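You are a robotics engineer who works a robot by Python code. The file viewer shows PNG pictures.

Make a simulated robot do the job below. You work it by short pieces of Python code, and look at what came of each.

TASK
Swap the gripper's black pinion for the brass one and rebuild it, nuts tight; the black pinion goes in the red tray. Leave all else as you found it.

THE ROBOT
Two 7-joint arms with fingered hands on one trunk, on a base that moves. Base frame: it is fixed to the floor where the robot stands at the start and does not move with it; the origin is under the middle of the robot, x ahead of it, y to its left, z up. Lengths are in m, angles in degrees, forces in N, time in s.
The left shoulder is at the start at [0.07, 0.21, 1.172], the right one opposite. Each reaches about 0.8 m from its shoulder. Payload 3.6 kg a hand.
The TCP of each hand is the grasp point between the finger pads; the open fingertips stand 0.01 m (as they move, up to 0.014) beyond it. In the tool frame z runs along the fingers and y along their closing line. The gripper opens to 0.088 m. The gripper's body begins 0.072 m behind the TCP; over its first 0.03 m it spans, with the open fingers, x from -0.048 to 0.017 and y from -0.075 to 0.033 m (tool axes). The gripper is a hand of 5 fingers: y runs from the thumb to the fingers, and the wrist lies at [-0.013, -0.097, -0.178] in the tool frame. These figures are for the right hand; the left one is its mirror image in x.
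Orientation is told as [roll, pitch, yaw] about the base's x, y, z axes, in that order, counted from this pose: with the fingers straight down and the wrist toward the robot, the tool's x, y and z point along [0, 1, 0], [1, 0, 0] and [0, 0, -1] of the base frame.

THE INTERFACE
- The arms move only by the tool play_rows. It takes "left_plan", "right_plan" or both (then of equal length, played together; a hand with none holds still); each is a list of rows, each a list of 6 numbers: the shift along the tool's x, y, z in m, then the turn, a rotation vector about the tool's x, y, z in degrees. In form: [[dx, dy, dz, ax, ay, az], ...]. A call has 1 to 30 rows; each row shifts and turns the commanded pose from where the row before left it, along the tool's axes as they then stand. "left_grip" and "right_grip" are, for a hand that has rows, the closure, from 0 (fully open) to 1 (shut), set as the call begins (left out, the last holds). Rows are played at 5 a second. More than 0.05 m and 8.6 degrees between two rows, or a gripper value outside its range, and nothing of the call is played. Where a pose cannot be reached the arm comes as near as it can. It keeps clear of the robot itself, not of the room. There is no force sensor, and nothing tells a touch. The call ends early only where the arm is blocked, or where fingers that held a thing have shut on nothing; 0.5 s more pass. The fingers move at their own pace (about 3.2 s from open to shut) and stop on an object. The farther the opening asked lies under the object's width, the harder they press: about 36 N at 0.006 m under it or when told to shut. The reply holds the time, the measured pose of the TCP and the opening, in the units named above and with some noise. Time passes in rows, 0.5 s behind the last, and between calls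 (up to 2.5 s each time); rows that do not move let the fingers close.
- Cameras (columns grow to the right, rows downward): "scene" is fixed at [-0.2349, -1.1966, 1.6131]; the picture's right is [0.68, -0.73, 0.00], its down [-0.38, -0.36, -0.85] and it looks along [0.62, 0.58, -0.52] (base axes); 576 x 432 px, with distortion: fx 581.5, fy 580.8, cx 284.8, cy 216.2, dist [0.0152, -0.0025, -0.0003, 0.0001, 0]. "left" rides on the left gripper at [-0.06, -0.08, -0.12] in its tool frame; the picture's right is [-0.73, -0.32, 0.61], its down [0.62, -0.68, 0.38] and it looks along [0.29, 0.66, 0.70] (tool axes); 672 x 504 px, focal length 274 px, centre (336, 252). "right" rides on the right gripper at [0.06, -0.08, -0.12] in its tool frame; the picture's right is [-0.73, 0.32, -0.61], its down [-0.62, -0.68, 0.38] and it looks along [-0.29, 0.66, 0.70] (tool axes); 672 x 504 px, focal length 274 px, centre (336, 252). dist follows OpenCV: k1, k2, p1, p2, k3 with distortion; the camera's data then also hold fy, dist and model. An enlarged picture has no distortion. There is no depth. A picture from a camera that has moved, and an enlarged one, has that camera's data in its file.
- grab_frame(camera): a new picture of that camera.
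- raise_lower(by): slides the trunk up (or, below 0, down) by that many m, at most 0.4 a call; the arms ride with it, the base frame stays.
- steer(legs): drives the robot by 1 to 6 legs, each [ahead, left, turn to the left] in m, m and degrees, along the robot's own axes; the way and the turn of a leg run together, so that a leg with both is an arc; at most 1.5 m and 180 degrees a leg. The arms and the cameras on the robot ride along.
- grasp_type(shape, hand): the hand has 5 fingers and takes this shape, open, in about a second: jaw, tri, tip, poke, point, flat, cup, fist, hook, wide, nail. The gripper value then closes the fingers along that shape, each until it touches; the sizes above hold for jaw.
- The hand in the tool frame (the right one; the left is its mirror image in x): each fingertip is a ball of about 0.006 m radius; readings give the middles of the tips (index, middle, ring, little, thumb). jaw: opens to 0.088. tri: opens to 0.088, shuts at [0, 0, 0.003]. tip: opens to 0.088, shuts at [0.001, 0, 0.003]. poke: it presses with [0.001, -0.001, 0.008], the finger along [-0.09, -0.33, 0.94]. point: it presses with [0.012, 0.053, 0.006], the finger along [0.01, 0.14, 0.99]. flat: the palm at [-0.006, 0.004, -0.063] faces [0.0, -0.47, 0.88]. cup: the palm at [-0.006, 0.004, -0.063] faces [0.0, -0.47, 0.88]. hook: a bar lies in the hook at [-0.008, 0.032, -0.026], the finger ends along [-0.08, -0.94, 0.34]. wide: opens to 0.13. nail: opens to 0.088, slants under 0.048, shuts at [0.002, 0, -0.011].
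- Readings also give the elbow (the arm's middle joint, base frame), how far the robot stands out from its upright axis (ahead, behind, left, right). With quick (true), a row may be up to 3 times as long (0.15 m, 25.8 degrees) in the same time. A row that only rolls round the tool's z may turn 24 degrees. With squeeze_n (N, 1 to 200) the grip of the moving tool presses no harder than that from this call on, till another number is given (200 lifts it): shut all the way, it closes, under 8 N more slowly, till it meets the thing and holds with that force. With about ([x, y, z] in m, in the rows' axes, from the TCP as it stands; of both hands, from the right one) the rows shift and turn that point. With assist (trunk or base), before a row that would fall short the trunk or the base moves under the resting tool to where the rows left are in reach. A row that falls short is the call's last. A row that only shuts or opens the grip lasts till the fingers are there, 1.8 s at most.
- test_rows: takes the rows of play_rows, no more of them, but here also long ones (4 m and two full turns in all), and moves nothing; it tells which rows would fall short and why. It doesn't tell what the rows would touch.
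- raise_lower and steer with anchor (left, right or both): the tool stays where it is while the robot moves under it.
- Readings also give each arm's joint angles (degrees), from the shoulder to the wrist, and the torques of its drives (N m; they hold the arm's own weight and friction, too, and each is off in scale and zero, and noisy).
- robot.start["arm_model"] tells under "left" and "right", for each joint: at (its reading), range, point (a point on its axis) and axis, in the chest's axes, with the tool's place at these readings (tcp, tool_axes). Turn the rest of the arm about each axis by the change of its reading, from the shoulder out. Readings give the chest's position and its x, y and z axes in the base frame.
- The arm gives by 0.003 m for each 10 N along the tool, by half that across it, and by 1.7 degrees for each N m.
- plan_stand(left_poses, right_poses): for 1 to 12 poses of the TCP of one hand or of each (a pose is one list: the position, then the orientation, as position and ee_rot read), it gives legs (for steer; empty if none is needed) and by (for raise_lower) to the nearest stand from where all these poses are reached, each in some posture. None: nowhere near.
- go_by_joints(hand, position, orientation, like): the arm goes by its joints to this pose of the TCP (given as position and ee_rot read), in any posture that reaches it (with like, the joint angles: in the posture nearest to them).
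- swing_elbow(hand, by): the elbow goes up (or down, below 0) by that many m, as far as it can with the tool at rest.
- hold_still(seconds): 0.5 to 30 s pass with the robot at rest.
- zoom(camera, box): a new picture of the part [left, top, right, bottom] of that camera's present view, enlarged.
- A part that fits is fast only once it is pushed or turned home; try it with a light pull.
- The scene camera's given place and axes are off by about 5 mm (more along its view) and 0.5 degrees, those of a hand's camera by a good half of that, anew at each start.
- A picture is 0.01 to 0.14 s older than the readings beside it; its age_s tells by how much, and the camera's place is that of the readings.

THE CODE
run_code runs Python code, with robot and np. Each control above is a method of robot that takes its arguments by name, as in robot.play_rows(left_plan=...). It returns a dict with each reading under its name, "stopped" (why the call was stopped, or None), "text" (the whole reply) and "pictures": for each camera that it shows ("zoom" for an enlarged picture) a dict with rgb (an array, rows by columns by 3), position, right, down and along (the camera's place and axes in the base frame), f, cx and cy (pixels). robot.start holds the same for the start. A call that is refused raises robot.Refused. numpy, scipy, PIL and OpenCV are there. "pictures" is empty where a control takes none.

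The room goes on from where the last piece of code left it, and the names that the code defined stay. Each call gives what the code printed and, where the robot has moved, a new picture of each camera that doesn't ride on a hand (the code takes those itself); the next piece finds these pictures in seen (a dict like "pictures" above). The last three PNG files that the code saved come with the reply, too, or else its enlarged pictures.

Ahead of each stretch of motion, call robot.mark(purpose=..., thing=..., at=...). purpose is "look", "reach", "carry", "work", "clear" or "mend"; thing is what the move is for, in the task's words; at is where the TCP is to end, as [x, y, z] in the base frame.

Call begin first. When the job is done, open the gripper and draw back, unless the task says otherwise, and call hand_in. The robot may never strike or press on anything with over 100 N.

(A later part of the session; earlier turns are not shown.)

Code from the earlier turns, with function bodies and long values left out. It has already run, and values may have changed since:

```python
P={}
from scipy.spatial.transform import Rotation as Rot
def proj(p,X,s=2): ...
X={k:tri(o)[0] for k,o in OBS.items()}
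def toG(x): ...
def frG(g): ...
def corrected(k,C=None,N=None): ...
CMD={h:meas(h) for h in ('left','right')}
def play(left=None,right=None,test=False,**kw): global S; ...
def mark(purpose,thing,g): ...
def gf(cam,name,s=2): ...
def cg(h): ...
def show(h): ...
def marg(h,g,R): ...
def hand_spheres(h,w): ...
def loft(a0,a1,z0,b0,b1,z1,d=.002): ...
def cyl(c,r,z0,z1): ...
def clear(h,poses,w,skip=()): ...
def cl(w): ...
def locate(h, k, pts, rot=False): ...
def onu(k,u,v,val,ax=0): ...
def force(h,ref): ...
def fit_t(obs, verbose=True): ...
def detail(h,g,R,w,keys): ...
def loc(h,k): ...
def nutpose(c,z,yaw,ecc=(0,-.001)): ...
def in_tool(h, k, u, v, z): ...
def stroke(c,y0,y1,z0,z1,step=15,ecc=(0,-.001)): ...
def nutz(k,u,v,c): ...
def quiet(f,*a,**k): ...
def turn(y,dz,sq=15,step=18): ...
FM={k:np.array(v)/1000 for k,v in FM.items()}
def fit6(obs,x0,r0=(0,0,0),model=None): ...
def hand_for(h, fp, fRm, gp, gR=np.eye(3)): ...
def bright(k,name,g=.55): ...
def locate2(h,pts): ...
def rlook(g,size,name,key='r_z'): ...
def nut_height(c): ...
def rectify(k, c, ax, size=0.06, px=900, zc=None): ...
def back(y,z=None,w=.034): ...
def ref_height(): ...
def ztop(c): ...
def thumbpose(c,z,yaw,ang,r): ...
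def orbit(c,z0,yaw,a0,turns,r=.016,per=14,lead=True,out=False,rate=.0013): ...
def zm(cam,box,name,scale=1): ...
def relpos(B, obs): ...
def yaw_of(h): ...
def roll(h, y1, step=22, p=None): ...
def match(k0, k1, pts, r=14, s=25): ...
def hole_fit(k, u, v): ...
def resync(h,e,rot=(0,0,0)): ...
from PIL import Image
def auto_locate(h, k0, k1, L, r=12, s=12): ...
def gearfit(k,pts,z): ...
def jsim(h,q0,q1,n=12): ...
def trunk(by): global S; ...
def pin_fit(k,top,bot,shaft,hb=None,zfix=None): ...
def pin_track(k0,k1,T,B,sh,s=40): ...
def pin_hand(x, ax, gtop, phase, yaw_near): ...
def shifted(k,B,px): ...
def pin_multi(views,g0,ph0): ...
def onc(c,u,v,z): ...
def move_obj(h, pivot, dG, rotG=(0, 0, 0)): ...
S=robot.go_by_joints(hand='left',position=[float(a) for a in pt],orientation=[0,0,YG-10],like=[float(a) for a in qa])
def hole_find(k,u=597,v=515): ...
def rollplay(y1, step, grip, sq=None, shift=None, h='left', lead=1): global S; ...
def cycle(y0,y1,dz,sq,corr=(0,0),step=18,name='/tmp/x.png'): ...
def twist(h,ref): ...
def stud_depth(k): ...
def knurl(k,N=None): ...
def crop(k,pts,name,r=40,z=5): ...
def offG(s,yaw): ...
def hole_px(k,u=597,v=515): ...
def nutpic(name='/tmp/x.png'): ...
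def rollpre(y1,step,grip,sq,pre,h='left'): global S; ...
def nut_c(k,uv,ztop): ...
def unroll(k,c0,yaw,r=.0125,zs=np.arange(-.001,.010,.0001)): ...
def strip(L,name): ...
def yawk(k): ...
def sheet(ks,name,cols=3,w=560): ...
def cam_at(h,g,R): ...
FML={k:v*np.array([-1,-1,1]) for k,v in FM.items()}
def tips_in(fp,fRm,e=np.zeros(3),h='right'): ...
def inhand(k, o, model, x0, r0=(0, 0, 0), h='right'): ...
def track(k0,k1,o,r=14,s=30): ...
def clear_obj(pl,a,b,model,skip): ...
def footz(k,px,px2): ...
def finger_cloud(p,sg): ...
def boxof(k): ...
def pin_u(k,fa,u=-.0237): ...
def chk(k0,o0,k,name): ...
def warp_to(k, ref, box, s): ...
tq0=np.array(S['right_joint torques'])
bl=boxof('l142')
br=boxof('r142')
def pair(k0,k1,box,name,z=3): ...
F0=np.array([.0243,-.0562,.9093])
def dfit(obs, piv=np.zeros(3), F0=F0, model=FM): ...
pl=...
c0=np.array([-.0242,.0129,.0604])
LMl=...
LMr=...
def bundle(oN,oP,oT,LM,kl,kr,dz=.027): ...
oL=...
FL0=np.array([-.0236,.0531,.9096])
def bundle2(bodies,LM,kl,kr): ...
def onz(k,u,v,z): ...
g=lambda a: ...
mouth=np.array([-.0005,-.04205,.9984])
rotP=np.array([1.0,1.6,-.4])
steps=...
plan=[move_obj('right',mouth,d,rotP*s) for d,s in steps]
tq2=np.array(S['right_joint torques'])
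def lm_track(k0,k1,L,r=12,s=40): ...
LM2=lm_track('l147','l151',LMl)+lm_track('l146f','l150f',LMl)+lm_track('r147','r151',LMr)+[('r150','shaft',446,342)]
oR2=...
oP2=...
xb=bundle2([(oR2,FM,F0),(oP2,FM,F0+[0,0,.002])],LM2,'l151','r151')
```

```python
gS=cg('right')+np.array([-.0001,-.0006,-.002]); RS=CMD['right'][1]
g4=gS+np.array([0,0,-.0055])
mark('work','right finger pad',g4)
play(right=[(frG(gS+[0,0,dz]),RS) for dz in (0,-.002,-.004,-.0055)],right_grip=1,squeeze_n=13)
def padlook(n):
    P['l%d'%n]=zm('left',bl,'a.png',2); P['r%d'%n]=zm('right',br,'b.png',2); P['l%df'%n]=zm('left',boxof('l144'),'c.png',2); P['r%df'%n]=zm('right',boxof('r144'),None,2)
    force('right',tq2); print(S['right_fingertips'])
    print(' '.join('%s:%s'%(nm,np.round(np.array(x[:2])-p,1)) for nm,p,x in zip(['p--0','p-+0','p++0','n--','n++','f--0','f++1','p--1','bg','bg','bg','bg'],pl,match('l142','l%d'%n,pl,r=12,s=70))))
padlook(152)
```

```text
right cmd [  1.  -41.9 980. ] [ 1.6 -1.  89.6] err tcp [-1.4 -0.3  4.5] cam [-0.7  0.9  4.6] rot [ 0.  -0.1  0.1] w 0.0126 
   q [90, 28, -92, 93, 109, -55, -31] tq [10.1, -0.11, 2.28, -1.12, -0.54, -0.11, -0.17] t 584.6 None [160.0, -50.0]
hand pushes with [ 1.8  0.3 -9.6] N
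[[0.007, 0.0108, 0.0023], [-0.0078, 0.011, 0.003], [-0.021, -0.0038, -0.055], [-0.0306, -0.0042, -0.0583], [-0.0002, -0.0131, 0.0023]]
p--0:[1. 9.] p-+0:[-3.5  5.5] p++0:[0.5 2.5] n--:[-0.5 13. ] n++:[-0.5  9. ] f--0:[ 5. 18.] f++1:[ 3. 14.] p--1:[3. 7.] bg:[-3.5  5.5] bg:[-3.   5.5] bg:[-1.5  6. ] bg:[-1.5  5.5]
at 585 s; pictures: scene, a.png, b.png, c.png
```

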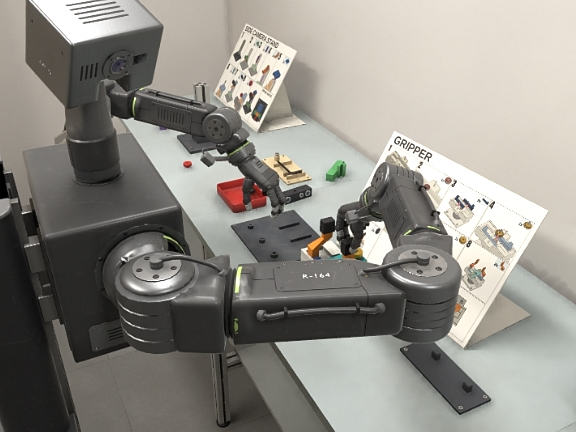

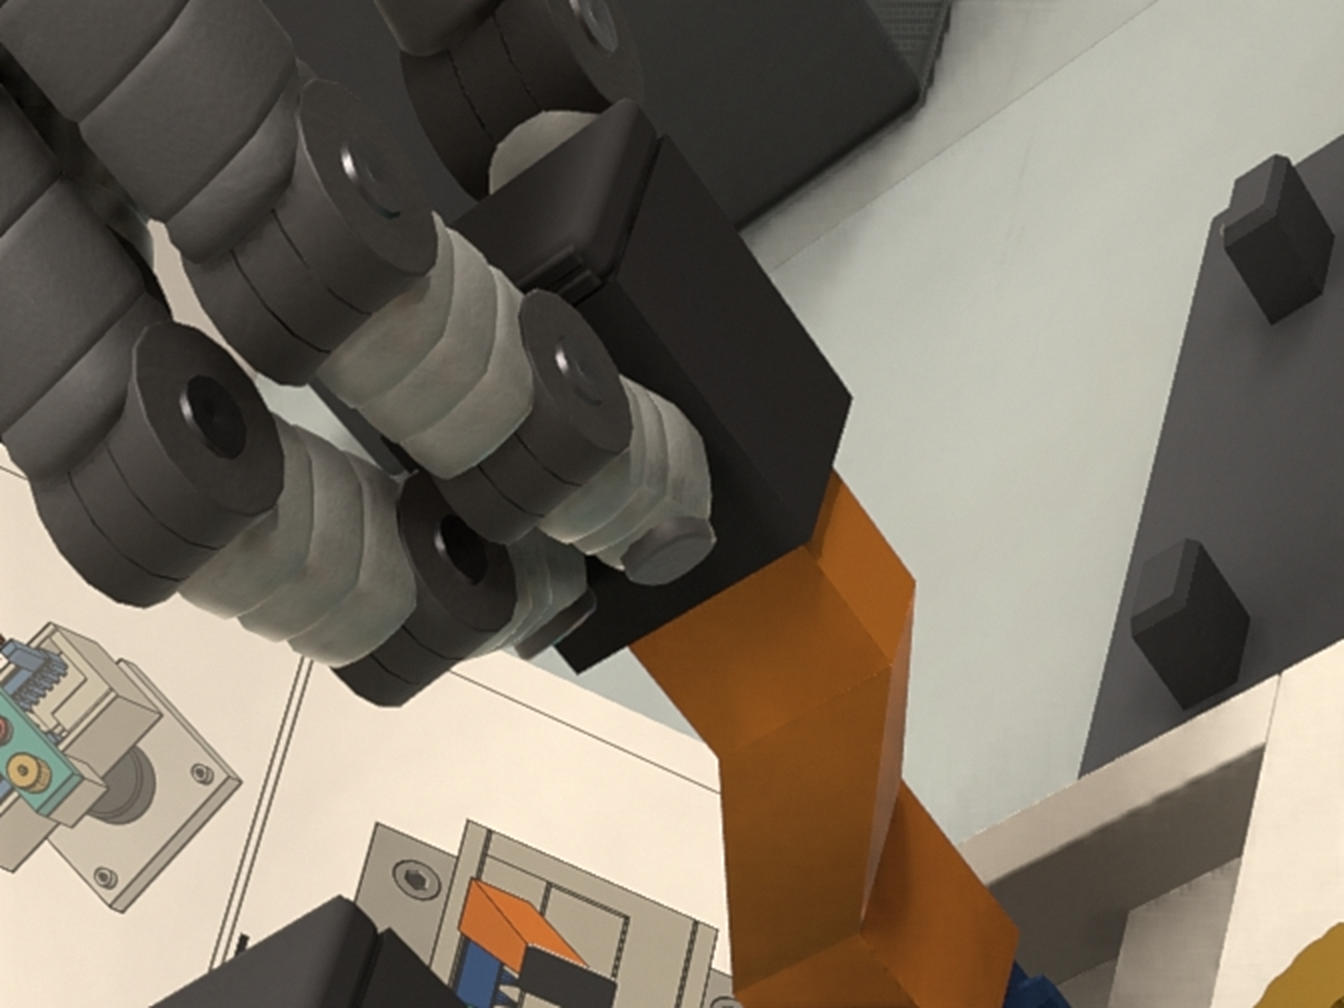

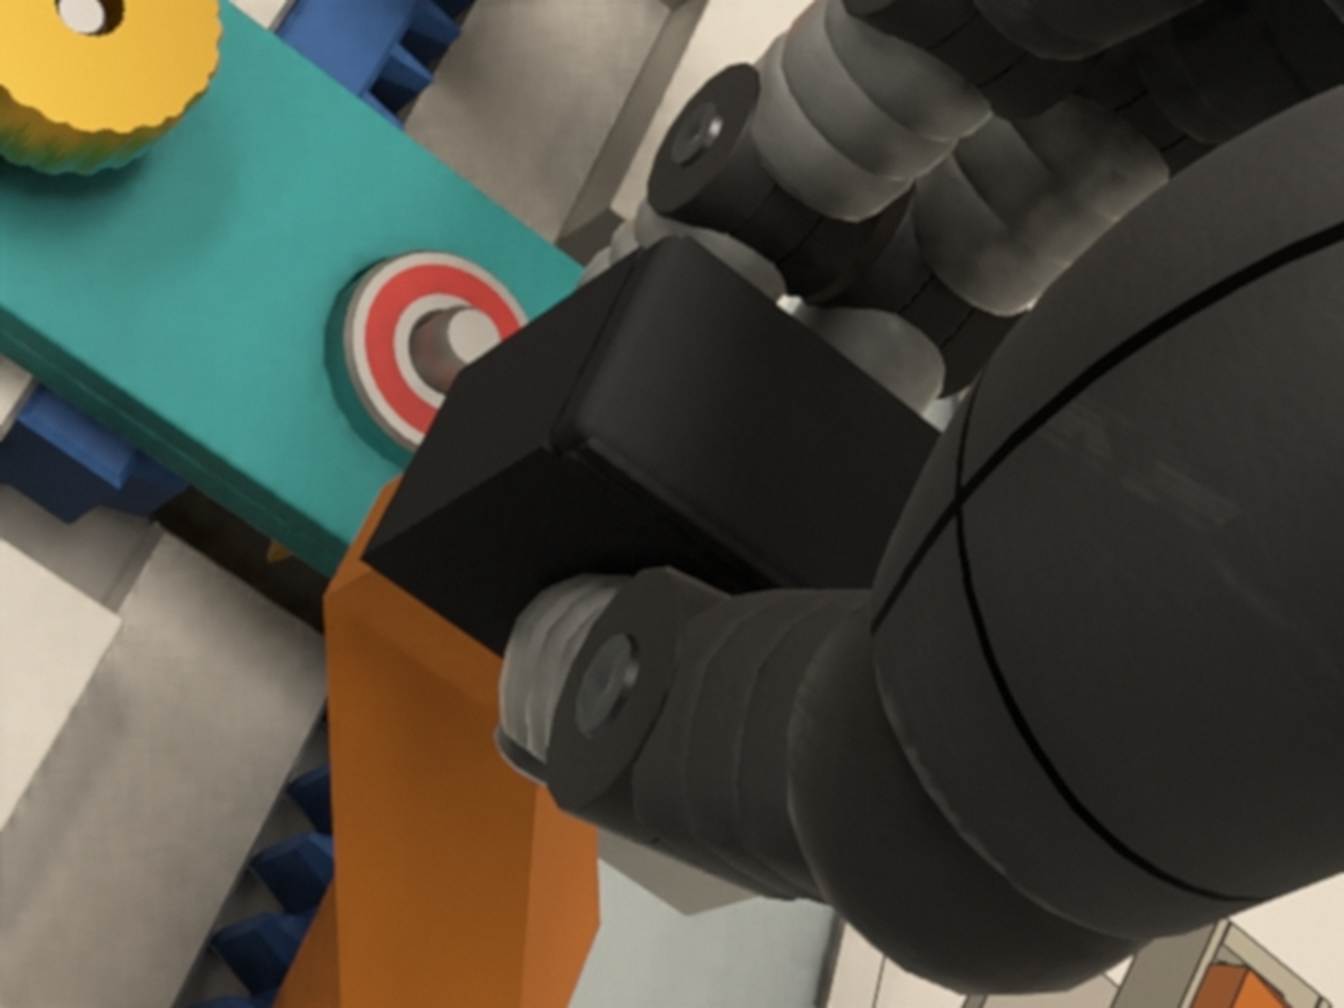

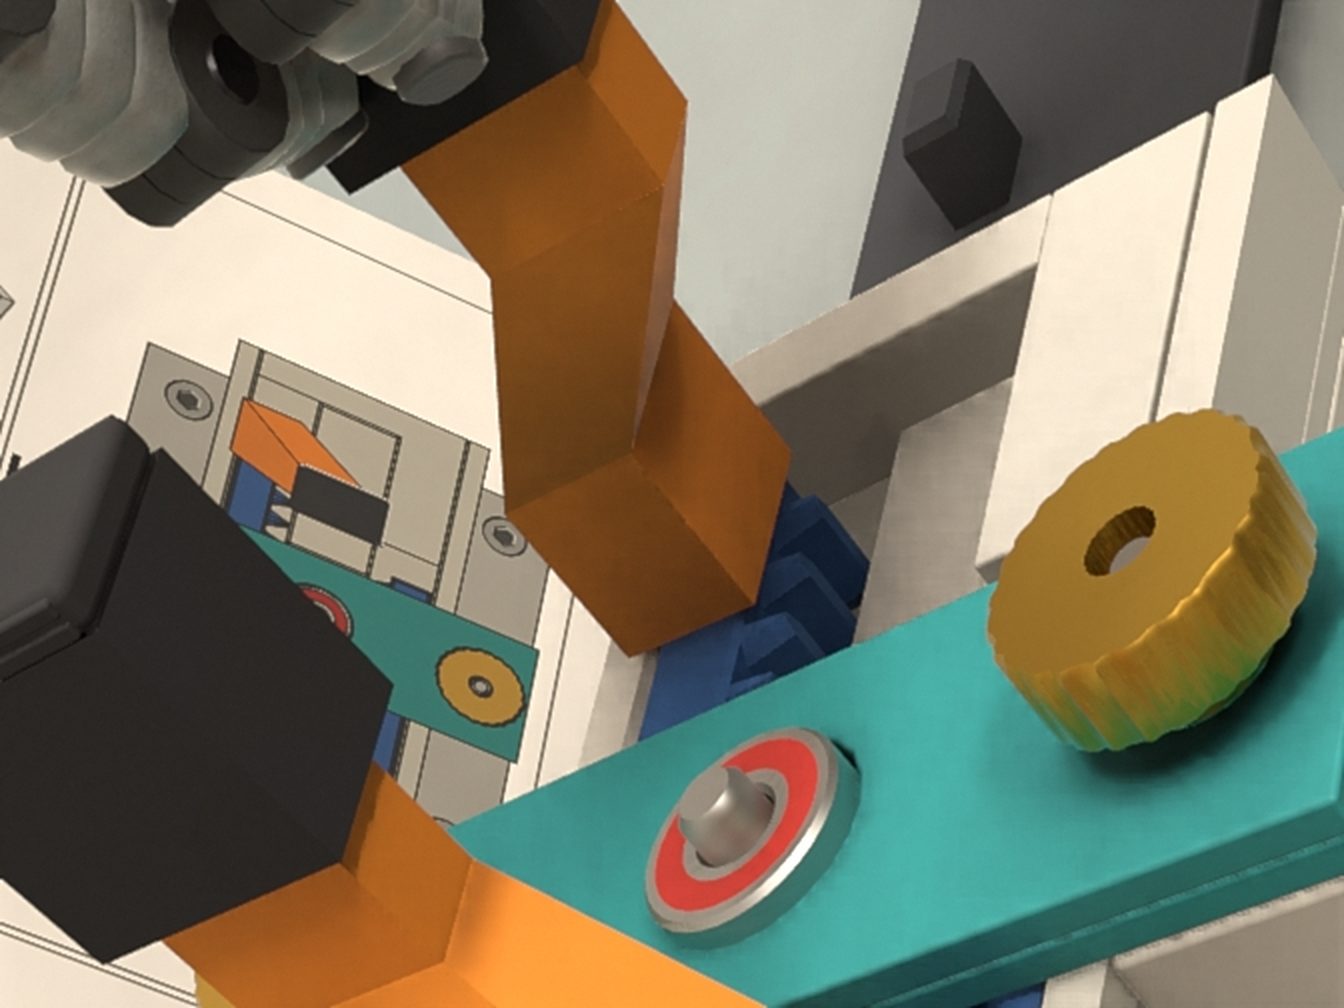

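```python
def retrack(o,mp,r=10,s=45):
    out=[]
    for k,n,u,v in o:
        x=match(k,mp[k],[(u,v)],r,s)[0]
        if x[2]>.9: out.append((mp[k],n,x[0],x[1]))
        else: print('lost',k,n,x)
    return out
def padfit(n):
    kl,kr='l%dw'%n,'r%dw'%n
    P[kl]=robot.grab_frame(camera='left')['pictures']['left']; P[kr]=robot.grab_frame(camera='right')['pictures']['right']
    mp={'l150':'l%d'%n,'r150':'r%d'%n,'l150f':'l%df'%n,'r150f':'r%df'%n,'l151':kl,'r151':kr}
    a=retrack(oR2,mp); b=retrack([o for o in oP2 if o[1]!='p-+0'],mp); L=retrack(LM2[:-1],mp)
    x=bundle2([(a,FM,F0),(b,FM,F0)],L,kl,kr)
    q=[x[12+6*i:15+6*i]+Rot.from_rotvec(x[15+6*i:18+6*i]).apply(c0) for i in (0,1)]
    print('seat',np.round(q[0]*1000,1),'pad-seat',np.round((q[1]-q[0])*1000,2)); return a,b
a_,b_=padfit(152)
# reference: the left pad against its own finger
x=bundle2([([o for o in oL if o[1][0]!='p'],FML,FL0),([o for o in oL if o[1][0]=='p'],FML,FL0)],LMl+LMr,'l147','r147')
cL=c0*[-1,-1,1]; q=[x[12+6*i:15+6*i]+Rot.from_rotvec(x[15+6*i:18+6*i]).apply(cL) for i in (0,1)]; print('left pad-seat',np.round((q[1]-q[0])*1000,2))
```

```text
lost l150f f-+1 (632.0, 449.5, 0.81)
lost l150f f++1 (506.0, 504.5, 0.87)
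lost l150f shaft (695.0, 802.5, 0.59)
cams [-0.65  0.16  0.08 -0.03 -0.16  0.01 -0.02  0.19 -0.88 -0.15  0.01  0.05]
body 0 [ 24.9 -56.  909.7] [-0.3  -1.46 -0.43]
body 1 [ 25.1 -55.8 909.4] [ 0.36 -1.41 -1.07]
res [0.  0.1 0.1 0.2 0.2 0.1 0.1 0.1 0.5 0.3 0.3 0.1 0.3 0.1 0.2 0.2 0.3 0.3 0.1 0.2 0.3 0.3 0.5 0.1 0.6 0.1 0.1]
seat [ -0.7 -42.6 969.4] pad-seat [ 0.4  -0.22 -0.2 ]
cams [ 0.05  0.4  -0.2   0.04 -0.22  0.02 -0.02  1.62 -0.29 -0.04 -0.02  0.04]
body 0 [-23.3  53.3 909.3] [ 0.12 -0.18 -0.76]
body 1 [-24.   54.7 909.2] [ 1.31 -0.11 -0.07]
res [0.1 0.1 0.2 0.2 0.2 0.1 0.6 0.3 0.1 0.3 0.4 0.1 0.2 0.1 0.1 0.2 0.2 0.1 0.2 0.3 0.4 0.  0.3 0.5 0.5 0.4 0.2 0.6 0.2 0.5 0.  0.5 0.4 0.6]
left pad-seat [-0.38  0.5  -0.43]
at 585 s; pictures: none, as the robot has not moved
```

```python
g5=g4+np.array([.002,-.0003,-.002])
mark('work','right finger pad',g5)
play(right=[(frG((g4+g5)/2),RS),(frG(g5),RS)])
padlook(153); a_,b_=padfit(153)
```

```text
right cmd [  3.  -42.2 978. ] [ 1.6 -1.  89.6] err tcp [-1.6  0.9  7.1] cam [-0.9 -0.6  5.9] rot [ 0.1 -0.2  0. ] w 0.0127 
   q [89, 28, -92, 92, 110, -55, -32] tq [8.21, 0.44, 0.64, -1.38, -0.86, -0.62, -0.24] t 585.2 None [160.0, -50.0]
hand pushes with [  1.8  -1.1 -13.4] N
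[[0.007, 0.0108, 0.0023], [-0.0078, 0.011, 0.003], [-0.021, -0.0038, -0.055], [-0.0306, -0.0042, -0.0583], [-0.0002, -0.0131, 0.0023]]
p--0:[-13.5  13.5] p-+0:[-18.5   8.5] p++0:[-10.5   9. ] n--:[-13.  16.] n++:[-10.  14.] f--0:[ 1.5 20.5] f++1:[-3.5  5.5] p--1:[-15.5  14.5] bg:[-4.5  7. ] bg:[-4.  6.] bg:[-1.5  7. ] bg:[-2.   6.5]
lost l150f f-+1 (626.5, 448.0, 0.71)
lost l150f f++1 (501.0, 503.0, 0.89)
lost l150f shaft (693.0, 802.5, 0.54)
cams [-0.32 -0.05  0.13 -0.05 -0.2   0.01  0.44 -0.92 -0.11  0.   -0.    0.07]
body 0 [ 25.2 -55.9 909.4] [-0.29 -0.67 -0.35]
body 1 [ 26.8 -57.5 910. ] [ 1.28 -1.87 -5.46]
res [0.1 0.1 0.2 0.1 0.2 0.1 0.1 0.1 0.5 0.3 0.3 0.1 0.2 0.2 0.2 0.2 0.3 0.3 0.1 0.2 0.3 0.3 0.8 3.2 0.8 0.6 0.1]
seat [  0.4 -42.5 969.5] pad-seat [ 1.51 -1.07  0.38]
at 585 s; pictures: scene, a.png, b.png, c.png
```

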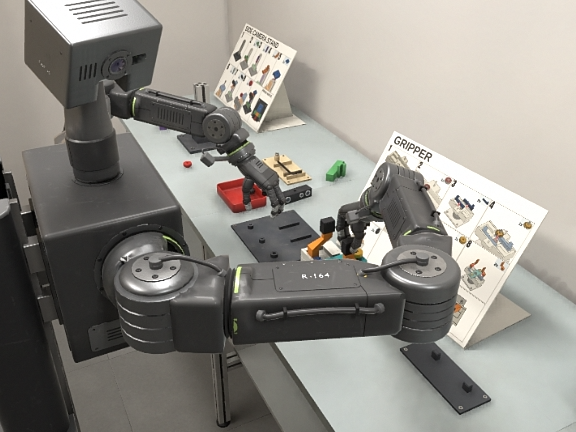

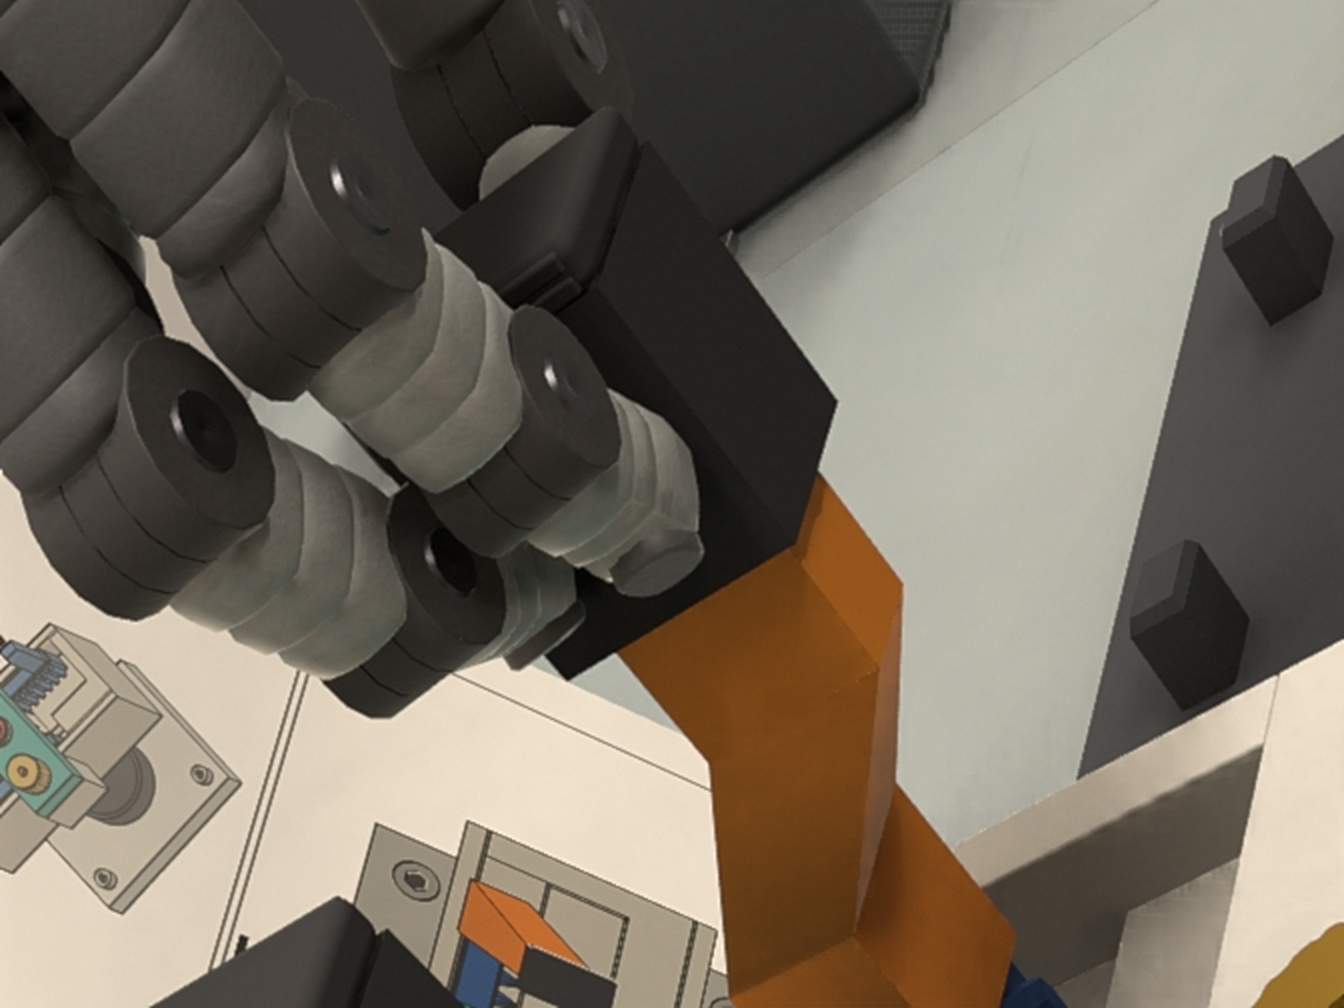

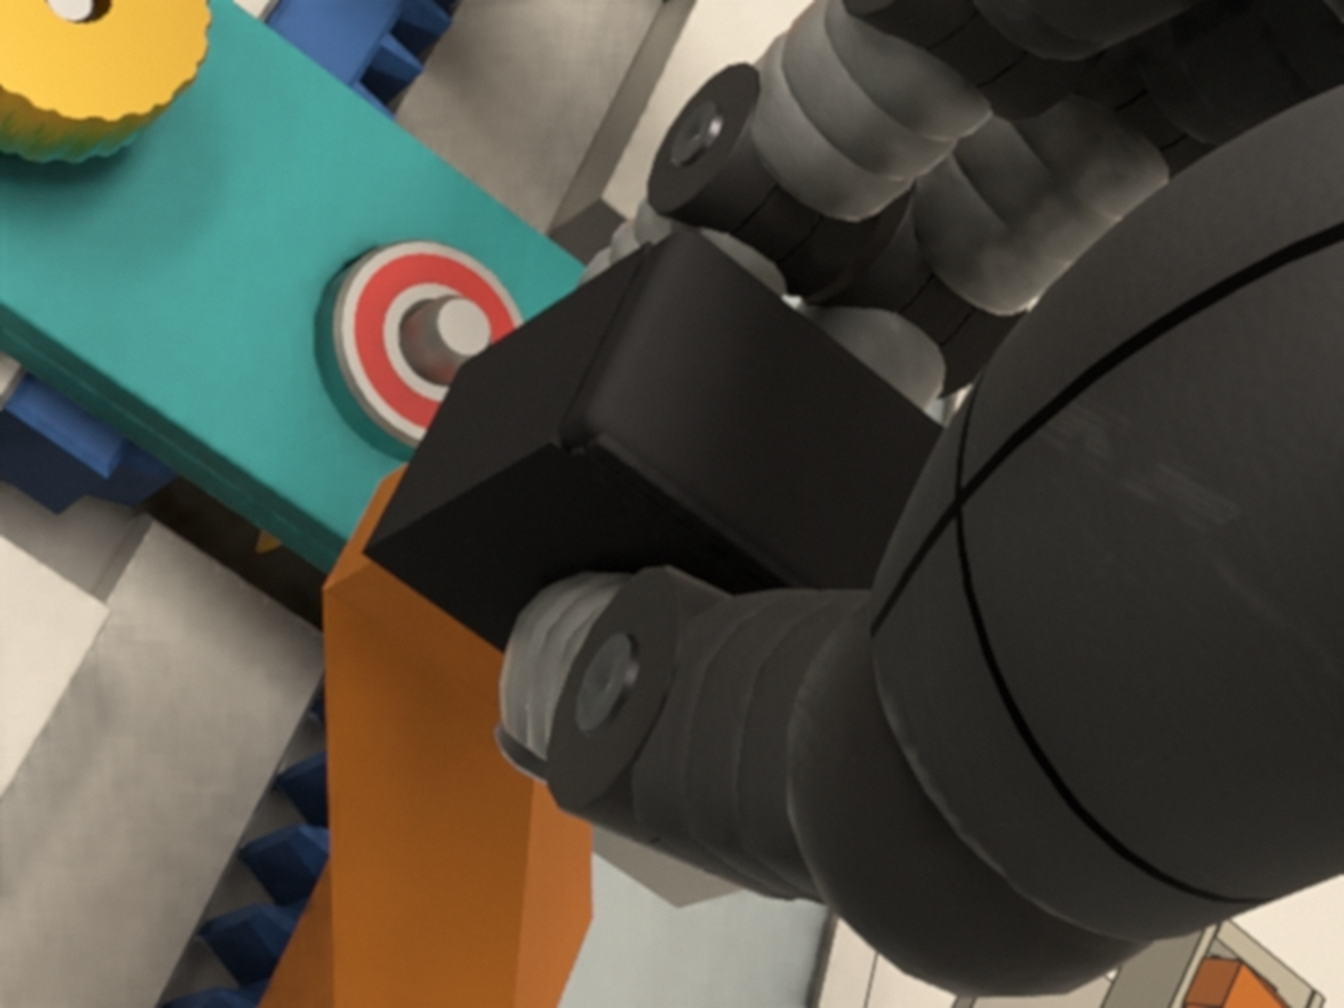

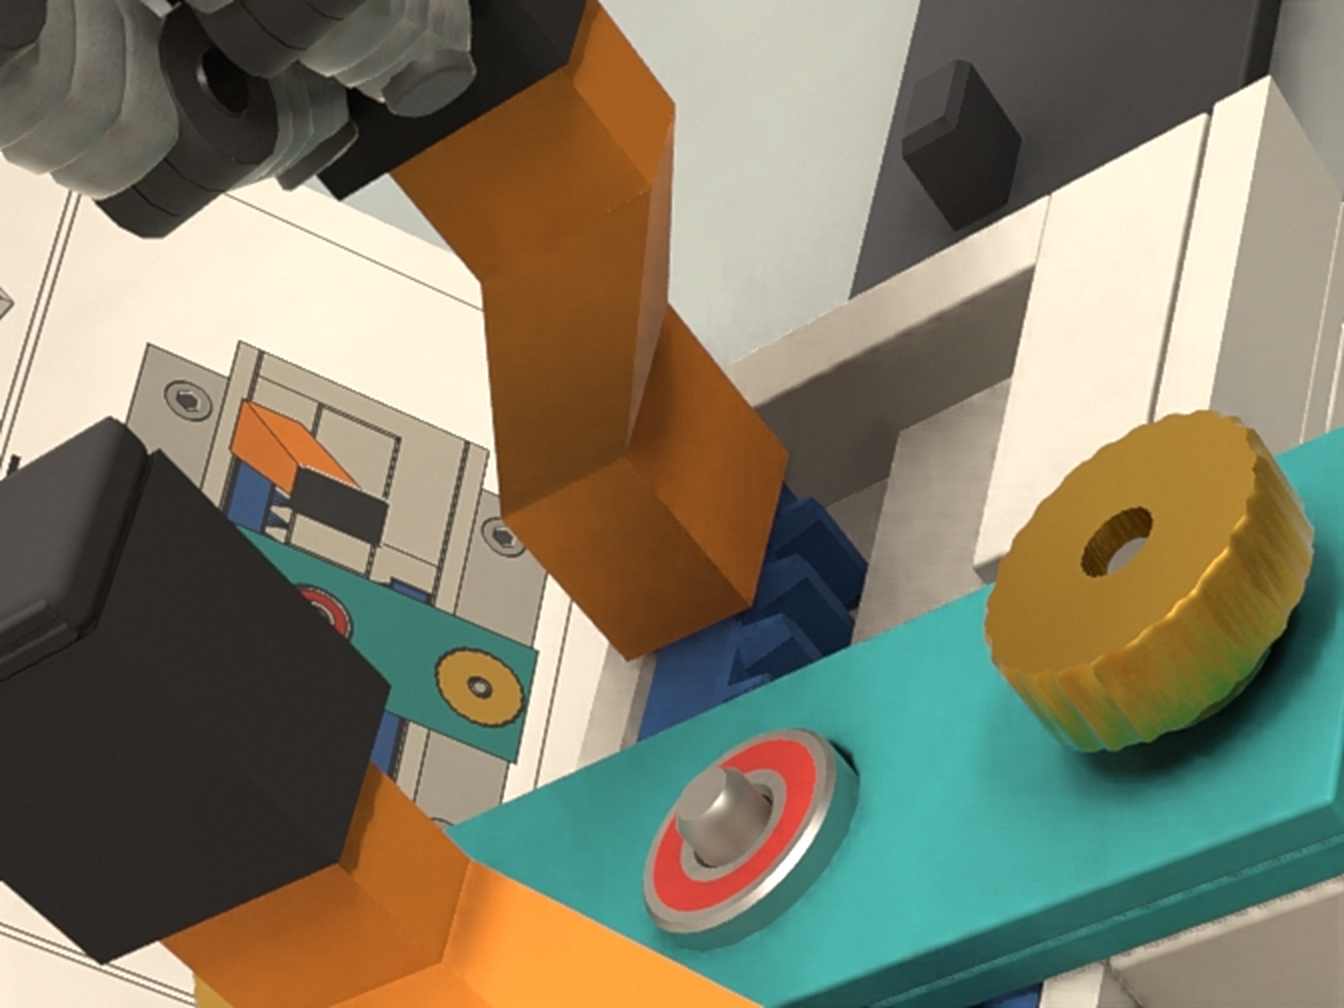

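```python
g6=np.array([.0012,-.0419,.9841])
mark('work','right finger pad',g6)
play(right=[(frG((g5+g6)/2),RS),(frG(g6),RS)])
padlook(154); tq3=np.array(S['right_joint torques'])
```

```text
right cmd [  1.2 -41.9 984.1] [ 1.6 -1.  89.6] err tcp [0.6 0.5 0.6] cam [-0.   0.1  0.7] rot [-0.1 -0.1  0. ] w 0.0127 
   q [90, 28, -92, 92, 110, -55, -31] tq [12.84, 1.4, 3.64, -0.77, -0.34, -0.15, -0.09] t 586.0 None [160.0, -50.0]
hand pushes with [ 1.  -2.4 -4.1] N
[[0.007, 0.0108, 0.0023], [-0.0078, 0.011, 0.003], [-0.021, -0.0038, -0.055], [-0.0306, -0.0042, -0.0583], [-0.0002, -0.0131, 0.0023]]
p--0:[-10.5   1.5] p-+0:[-15.5  -3. ] p++0:[-7. -1.] n--:[-8.5  6. ] n++:[-6.   5.5] f--0:[ 7.  12.5] f++1:[ 3.  10.5] p--1:[-13.5   1.5] bg:[0. 1.] bg:[0.  0.5] bg:[0.5 0.5] bg:[0.5 0.5]
at 586 s; pictures: scene, a.png, b.png, c.png
```

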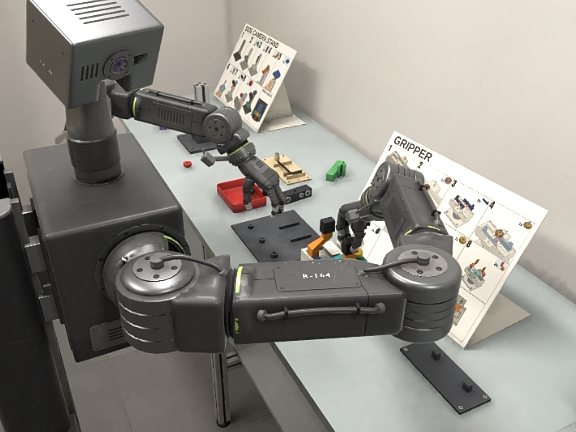

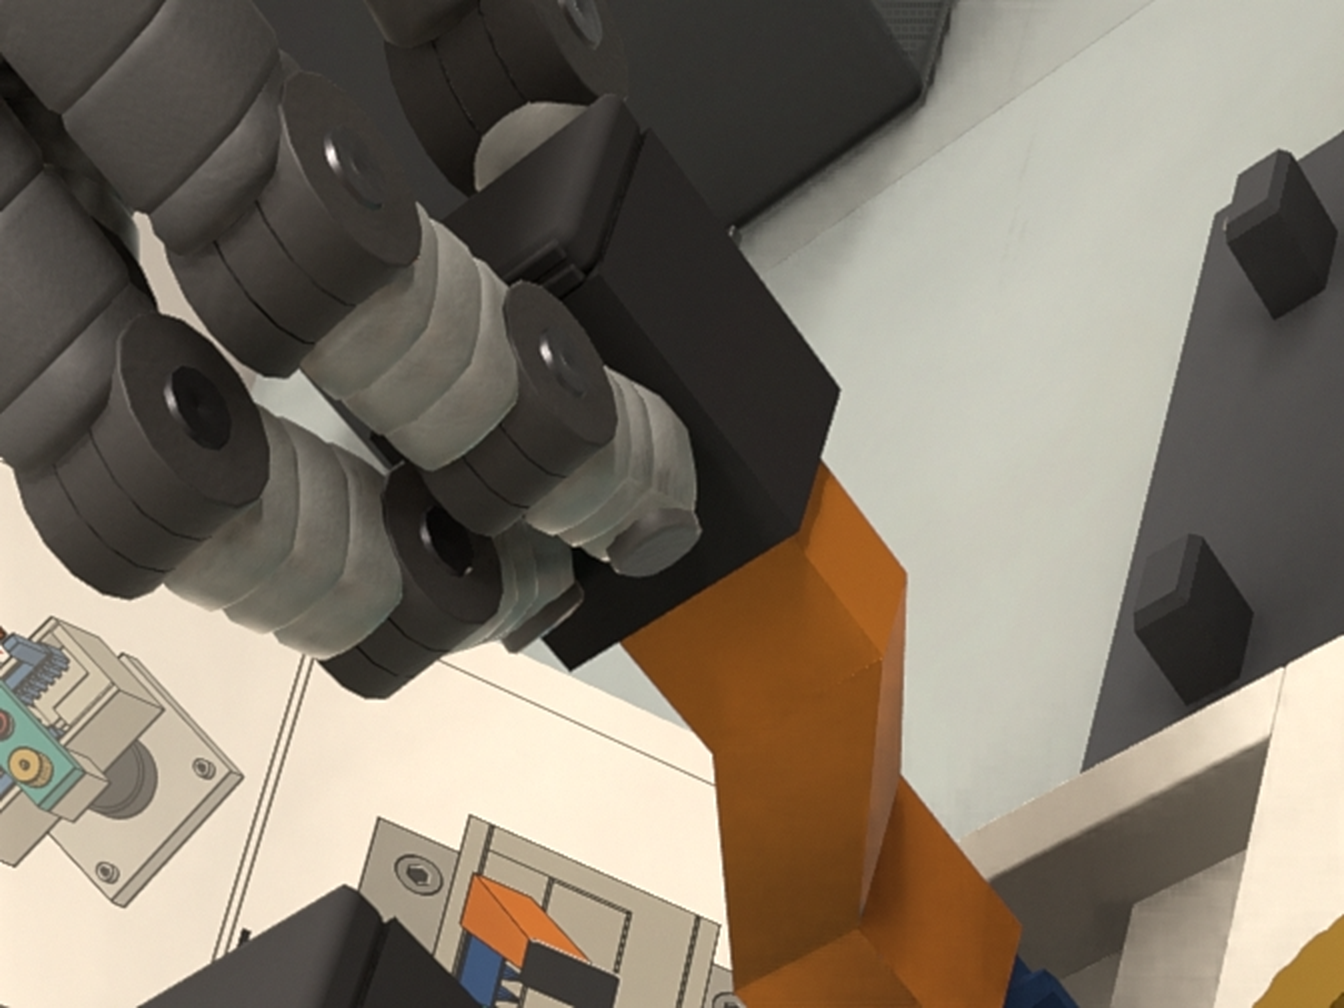

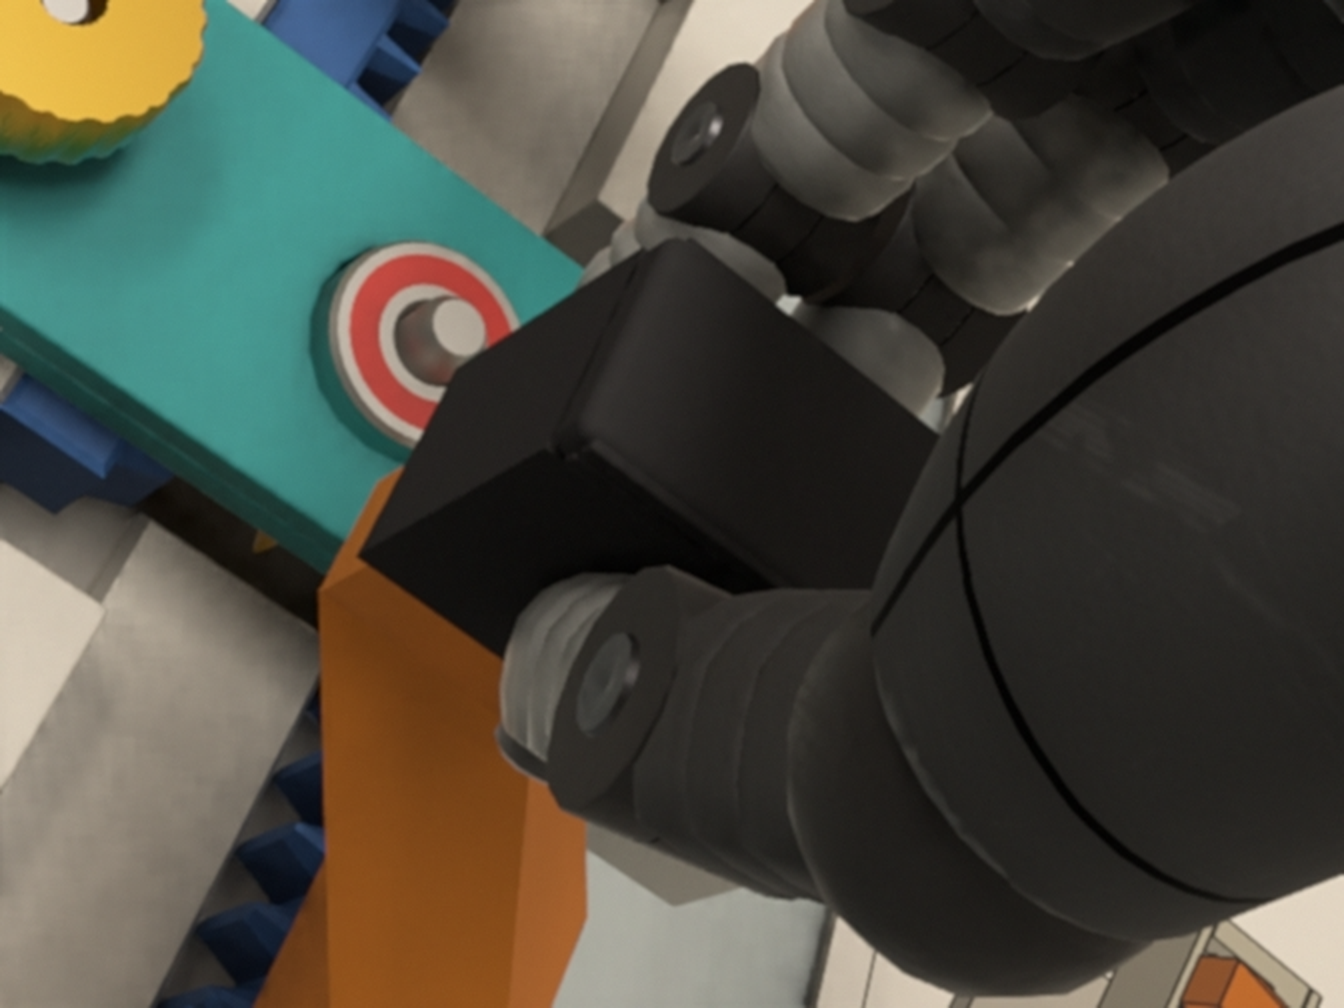

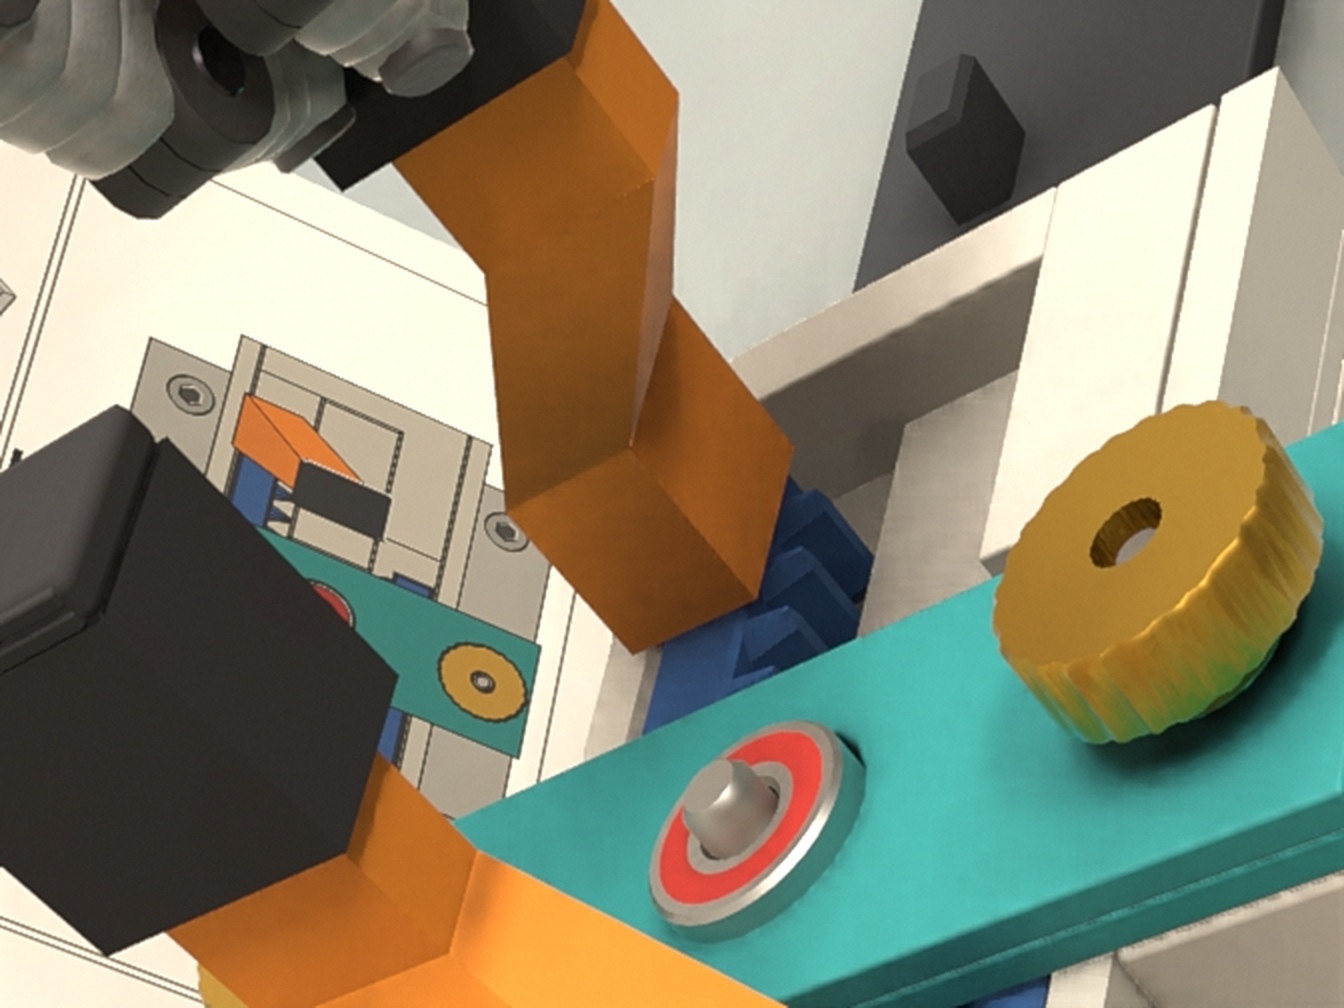

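```python
g7=g6+np.array([0,0,.0012])
mark('work','right finger pad',g7)
play(right=[(frG(g7),RS)])
padlook(155)
pf=[(1127,532),(1278,66),(107,956),(398,676),(793,448),(756,598),(633,654),(819,490),(805,548),(679,94),(485,273),(342,190)]
for k in ('l152f','l153f','l154f','l155f'): print(k,[tuple(np.round(np.array(x[:2])-p,1).tolist()) for p,x in zip(pf[:4],match('l150f',k,pf[:4],r=30,s=20))])
print([tuple(np.round(np.array(x[:2])-p,1).tolist()) for p,x in zip(pf,match('l154f','l155f',pf,r=14,s=20))])
pr=[(360,555),(319,592),(459,322),(104,610),(552,447)]
print([tuple(np.round(np.array(x[:2])-p,1).tolist()) for p,x in zip(pr,match('r154','r155',pr,r=14,s=20))])
```

```text
right cmd [  1.2 -41.9 985.3] [ 1.6 -1.  89.6] err tcp [ 0.3  0.2 -0.4] cam [-0.3 -0.3 -0.3] rot [-0.1 -0.1  0. ] w 0.0126 
   q [90, 28, -91, 93, 109, -55, -31] tq [13.71, 1.38, 4.42, -0.59, -0.1, -0.09, -0.03] t 586.4 None [160.0, -50.0]
hand pushes with [ 0.2 -2.7 -1.8] N
[[0.007, 0.0108, 0.0023], [-0.0078, 0.011, 0.003], [-0.021, -0.0038, -0.055], [-0.0306, -0.0042, -0.0583], [-0.0002, -0.0131, 0.0023]]
p--0:[-8.  1.] p-+0:[-13.5  -3.5] p++0:[-5.5 -1.5] n--:[-6.5  6. ] n++:[-4.5  5. ] f--0:[ 8. 14.] f++1:[ 4. 10.] p--1:[-10.    2.5] bg:[0. 2.] bg:[0.  1.5] bg:[1. 2.] bg:[0.5 1.5]
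l152f [(-6.5, 8.0), (-5.0, 7.5), (-0.5, 5.5), (-5.0, 9.0)]
l153f [(-9.5, 9.0), (-7.5, 8.5), (-1.5, 6.0), (-7.5, 9.5)]
l154f [(-1.0, 0.0), (0.0, 0.0), (0.0, -0.5), (0.0, -0.5)]
l155f [(-0.5, 1.5), (-0.5, 2.0), (1.0, 1.0), (0.5, 1.5)]
[(0.0, 2.0), (0.0, 2.0), (1.0, 1.5), (0.5, 2.0), (0.5, 0.5), (0.5, 1.0), (0.5, 0.5), (0.0, 1.0), (0.5, 1.5), (2.0, 0.0), (1.5, -0.5), (2.0, -1.0)]
[(-0.5, 1.0), (0.0, 0.0), (1.5, 0.0), (2.5, -0.5), (-1.5, 1.0)]
at 586 s; pictures: scene, a.png, b.png, c.png
```

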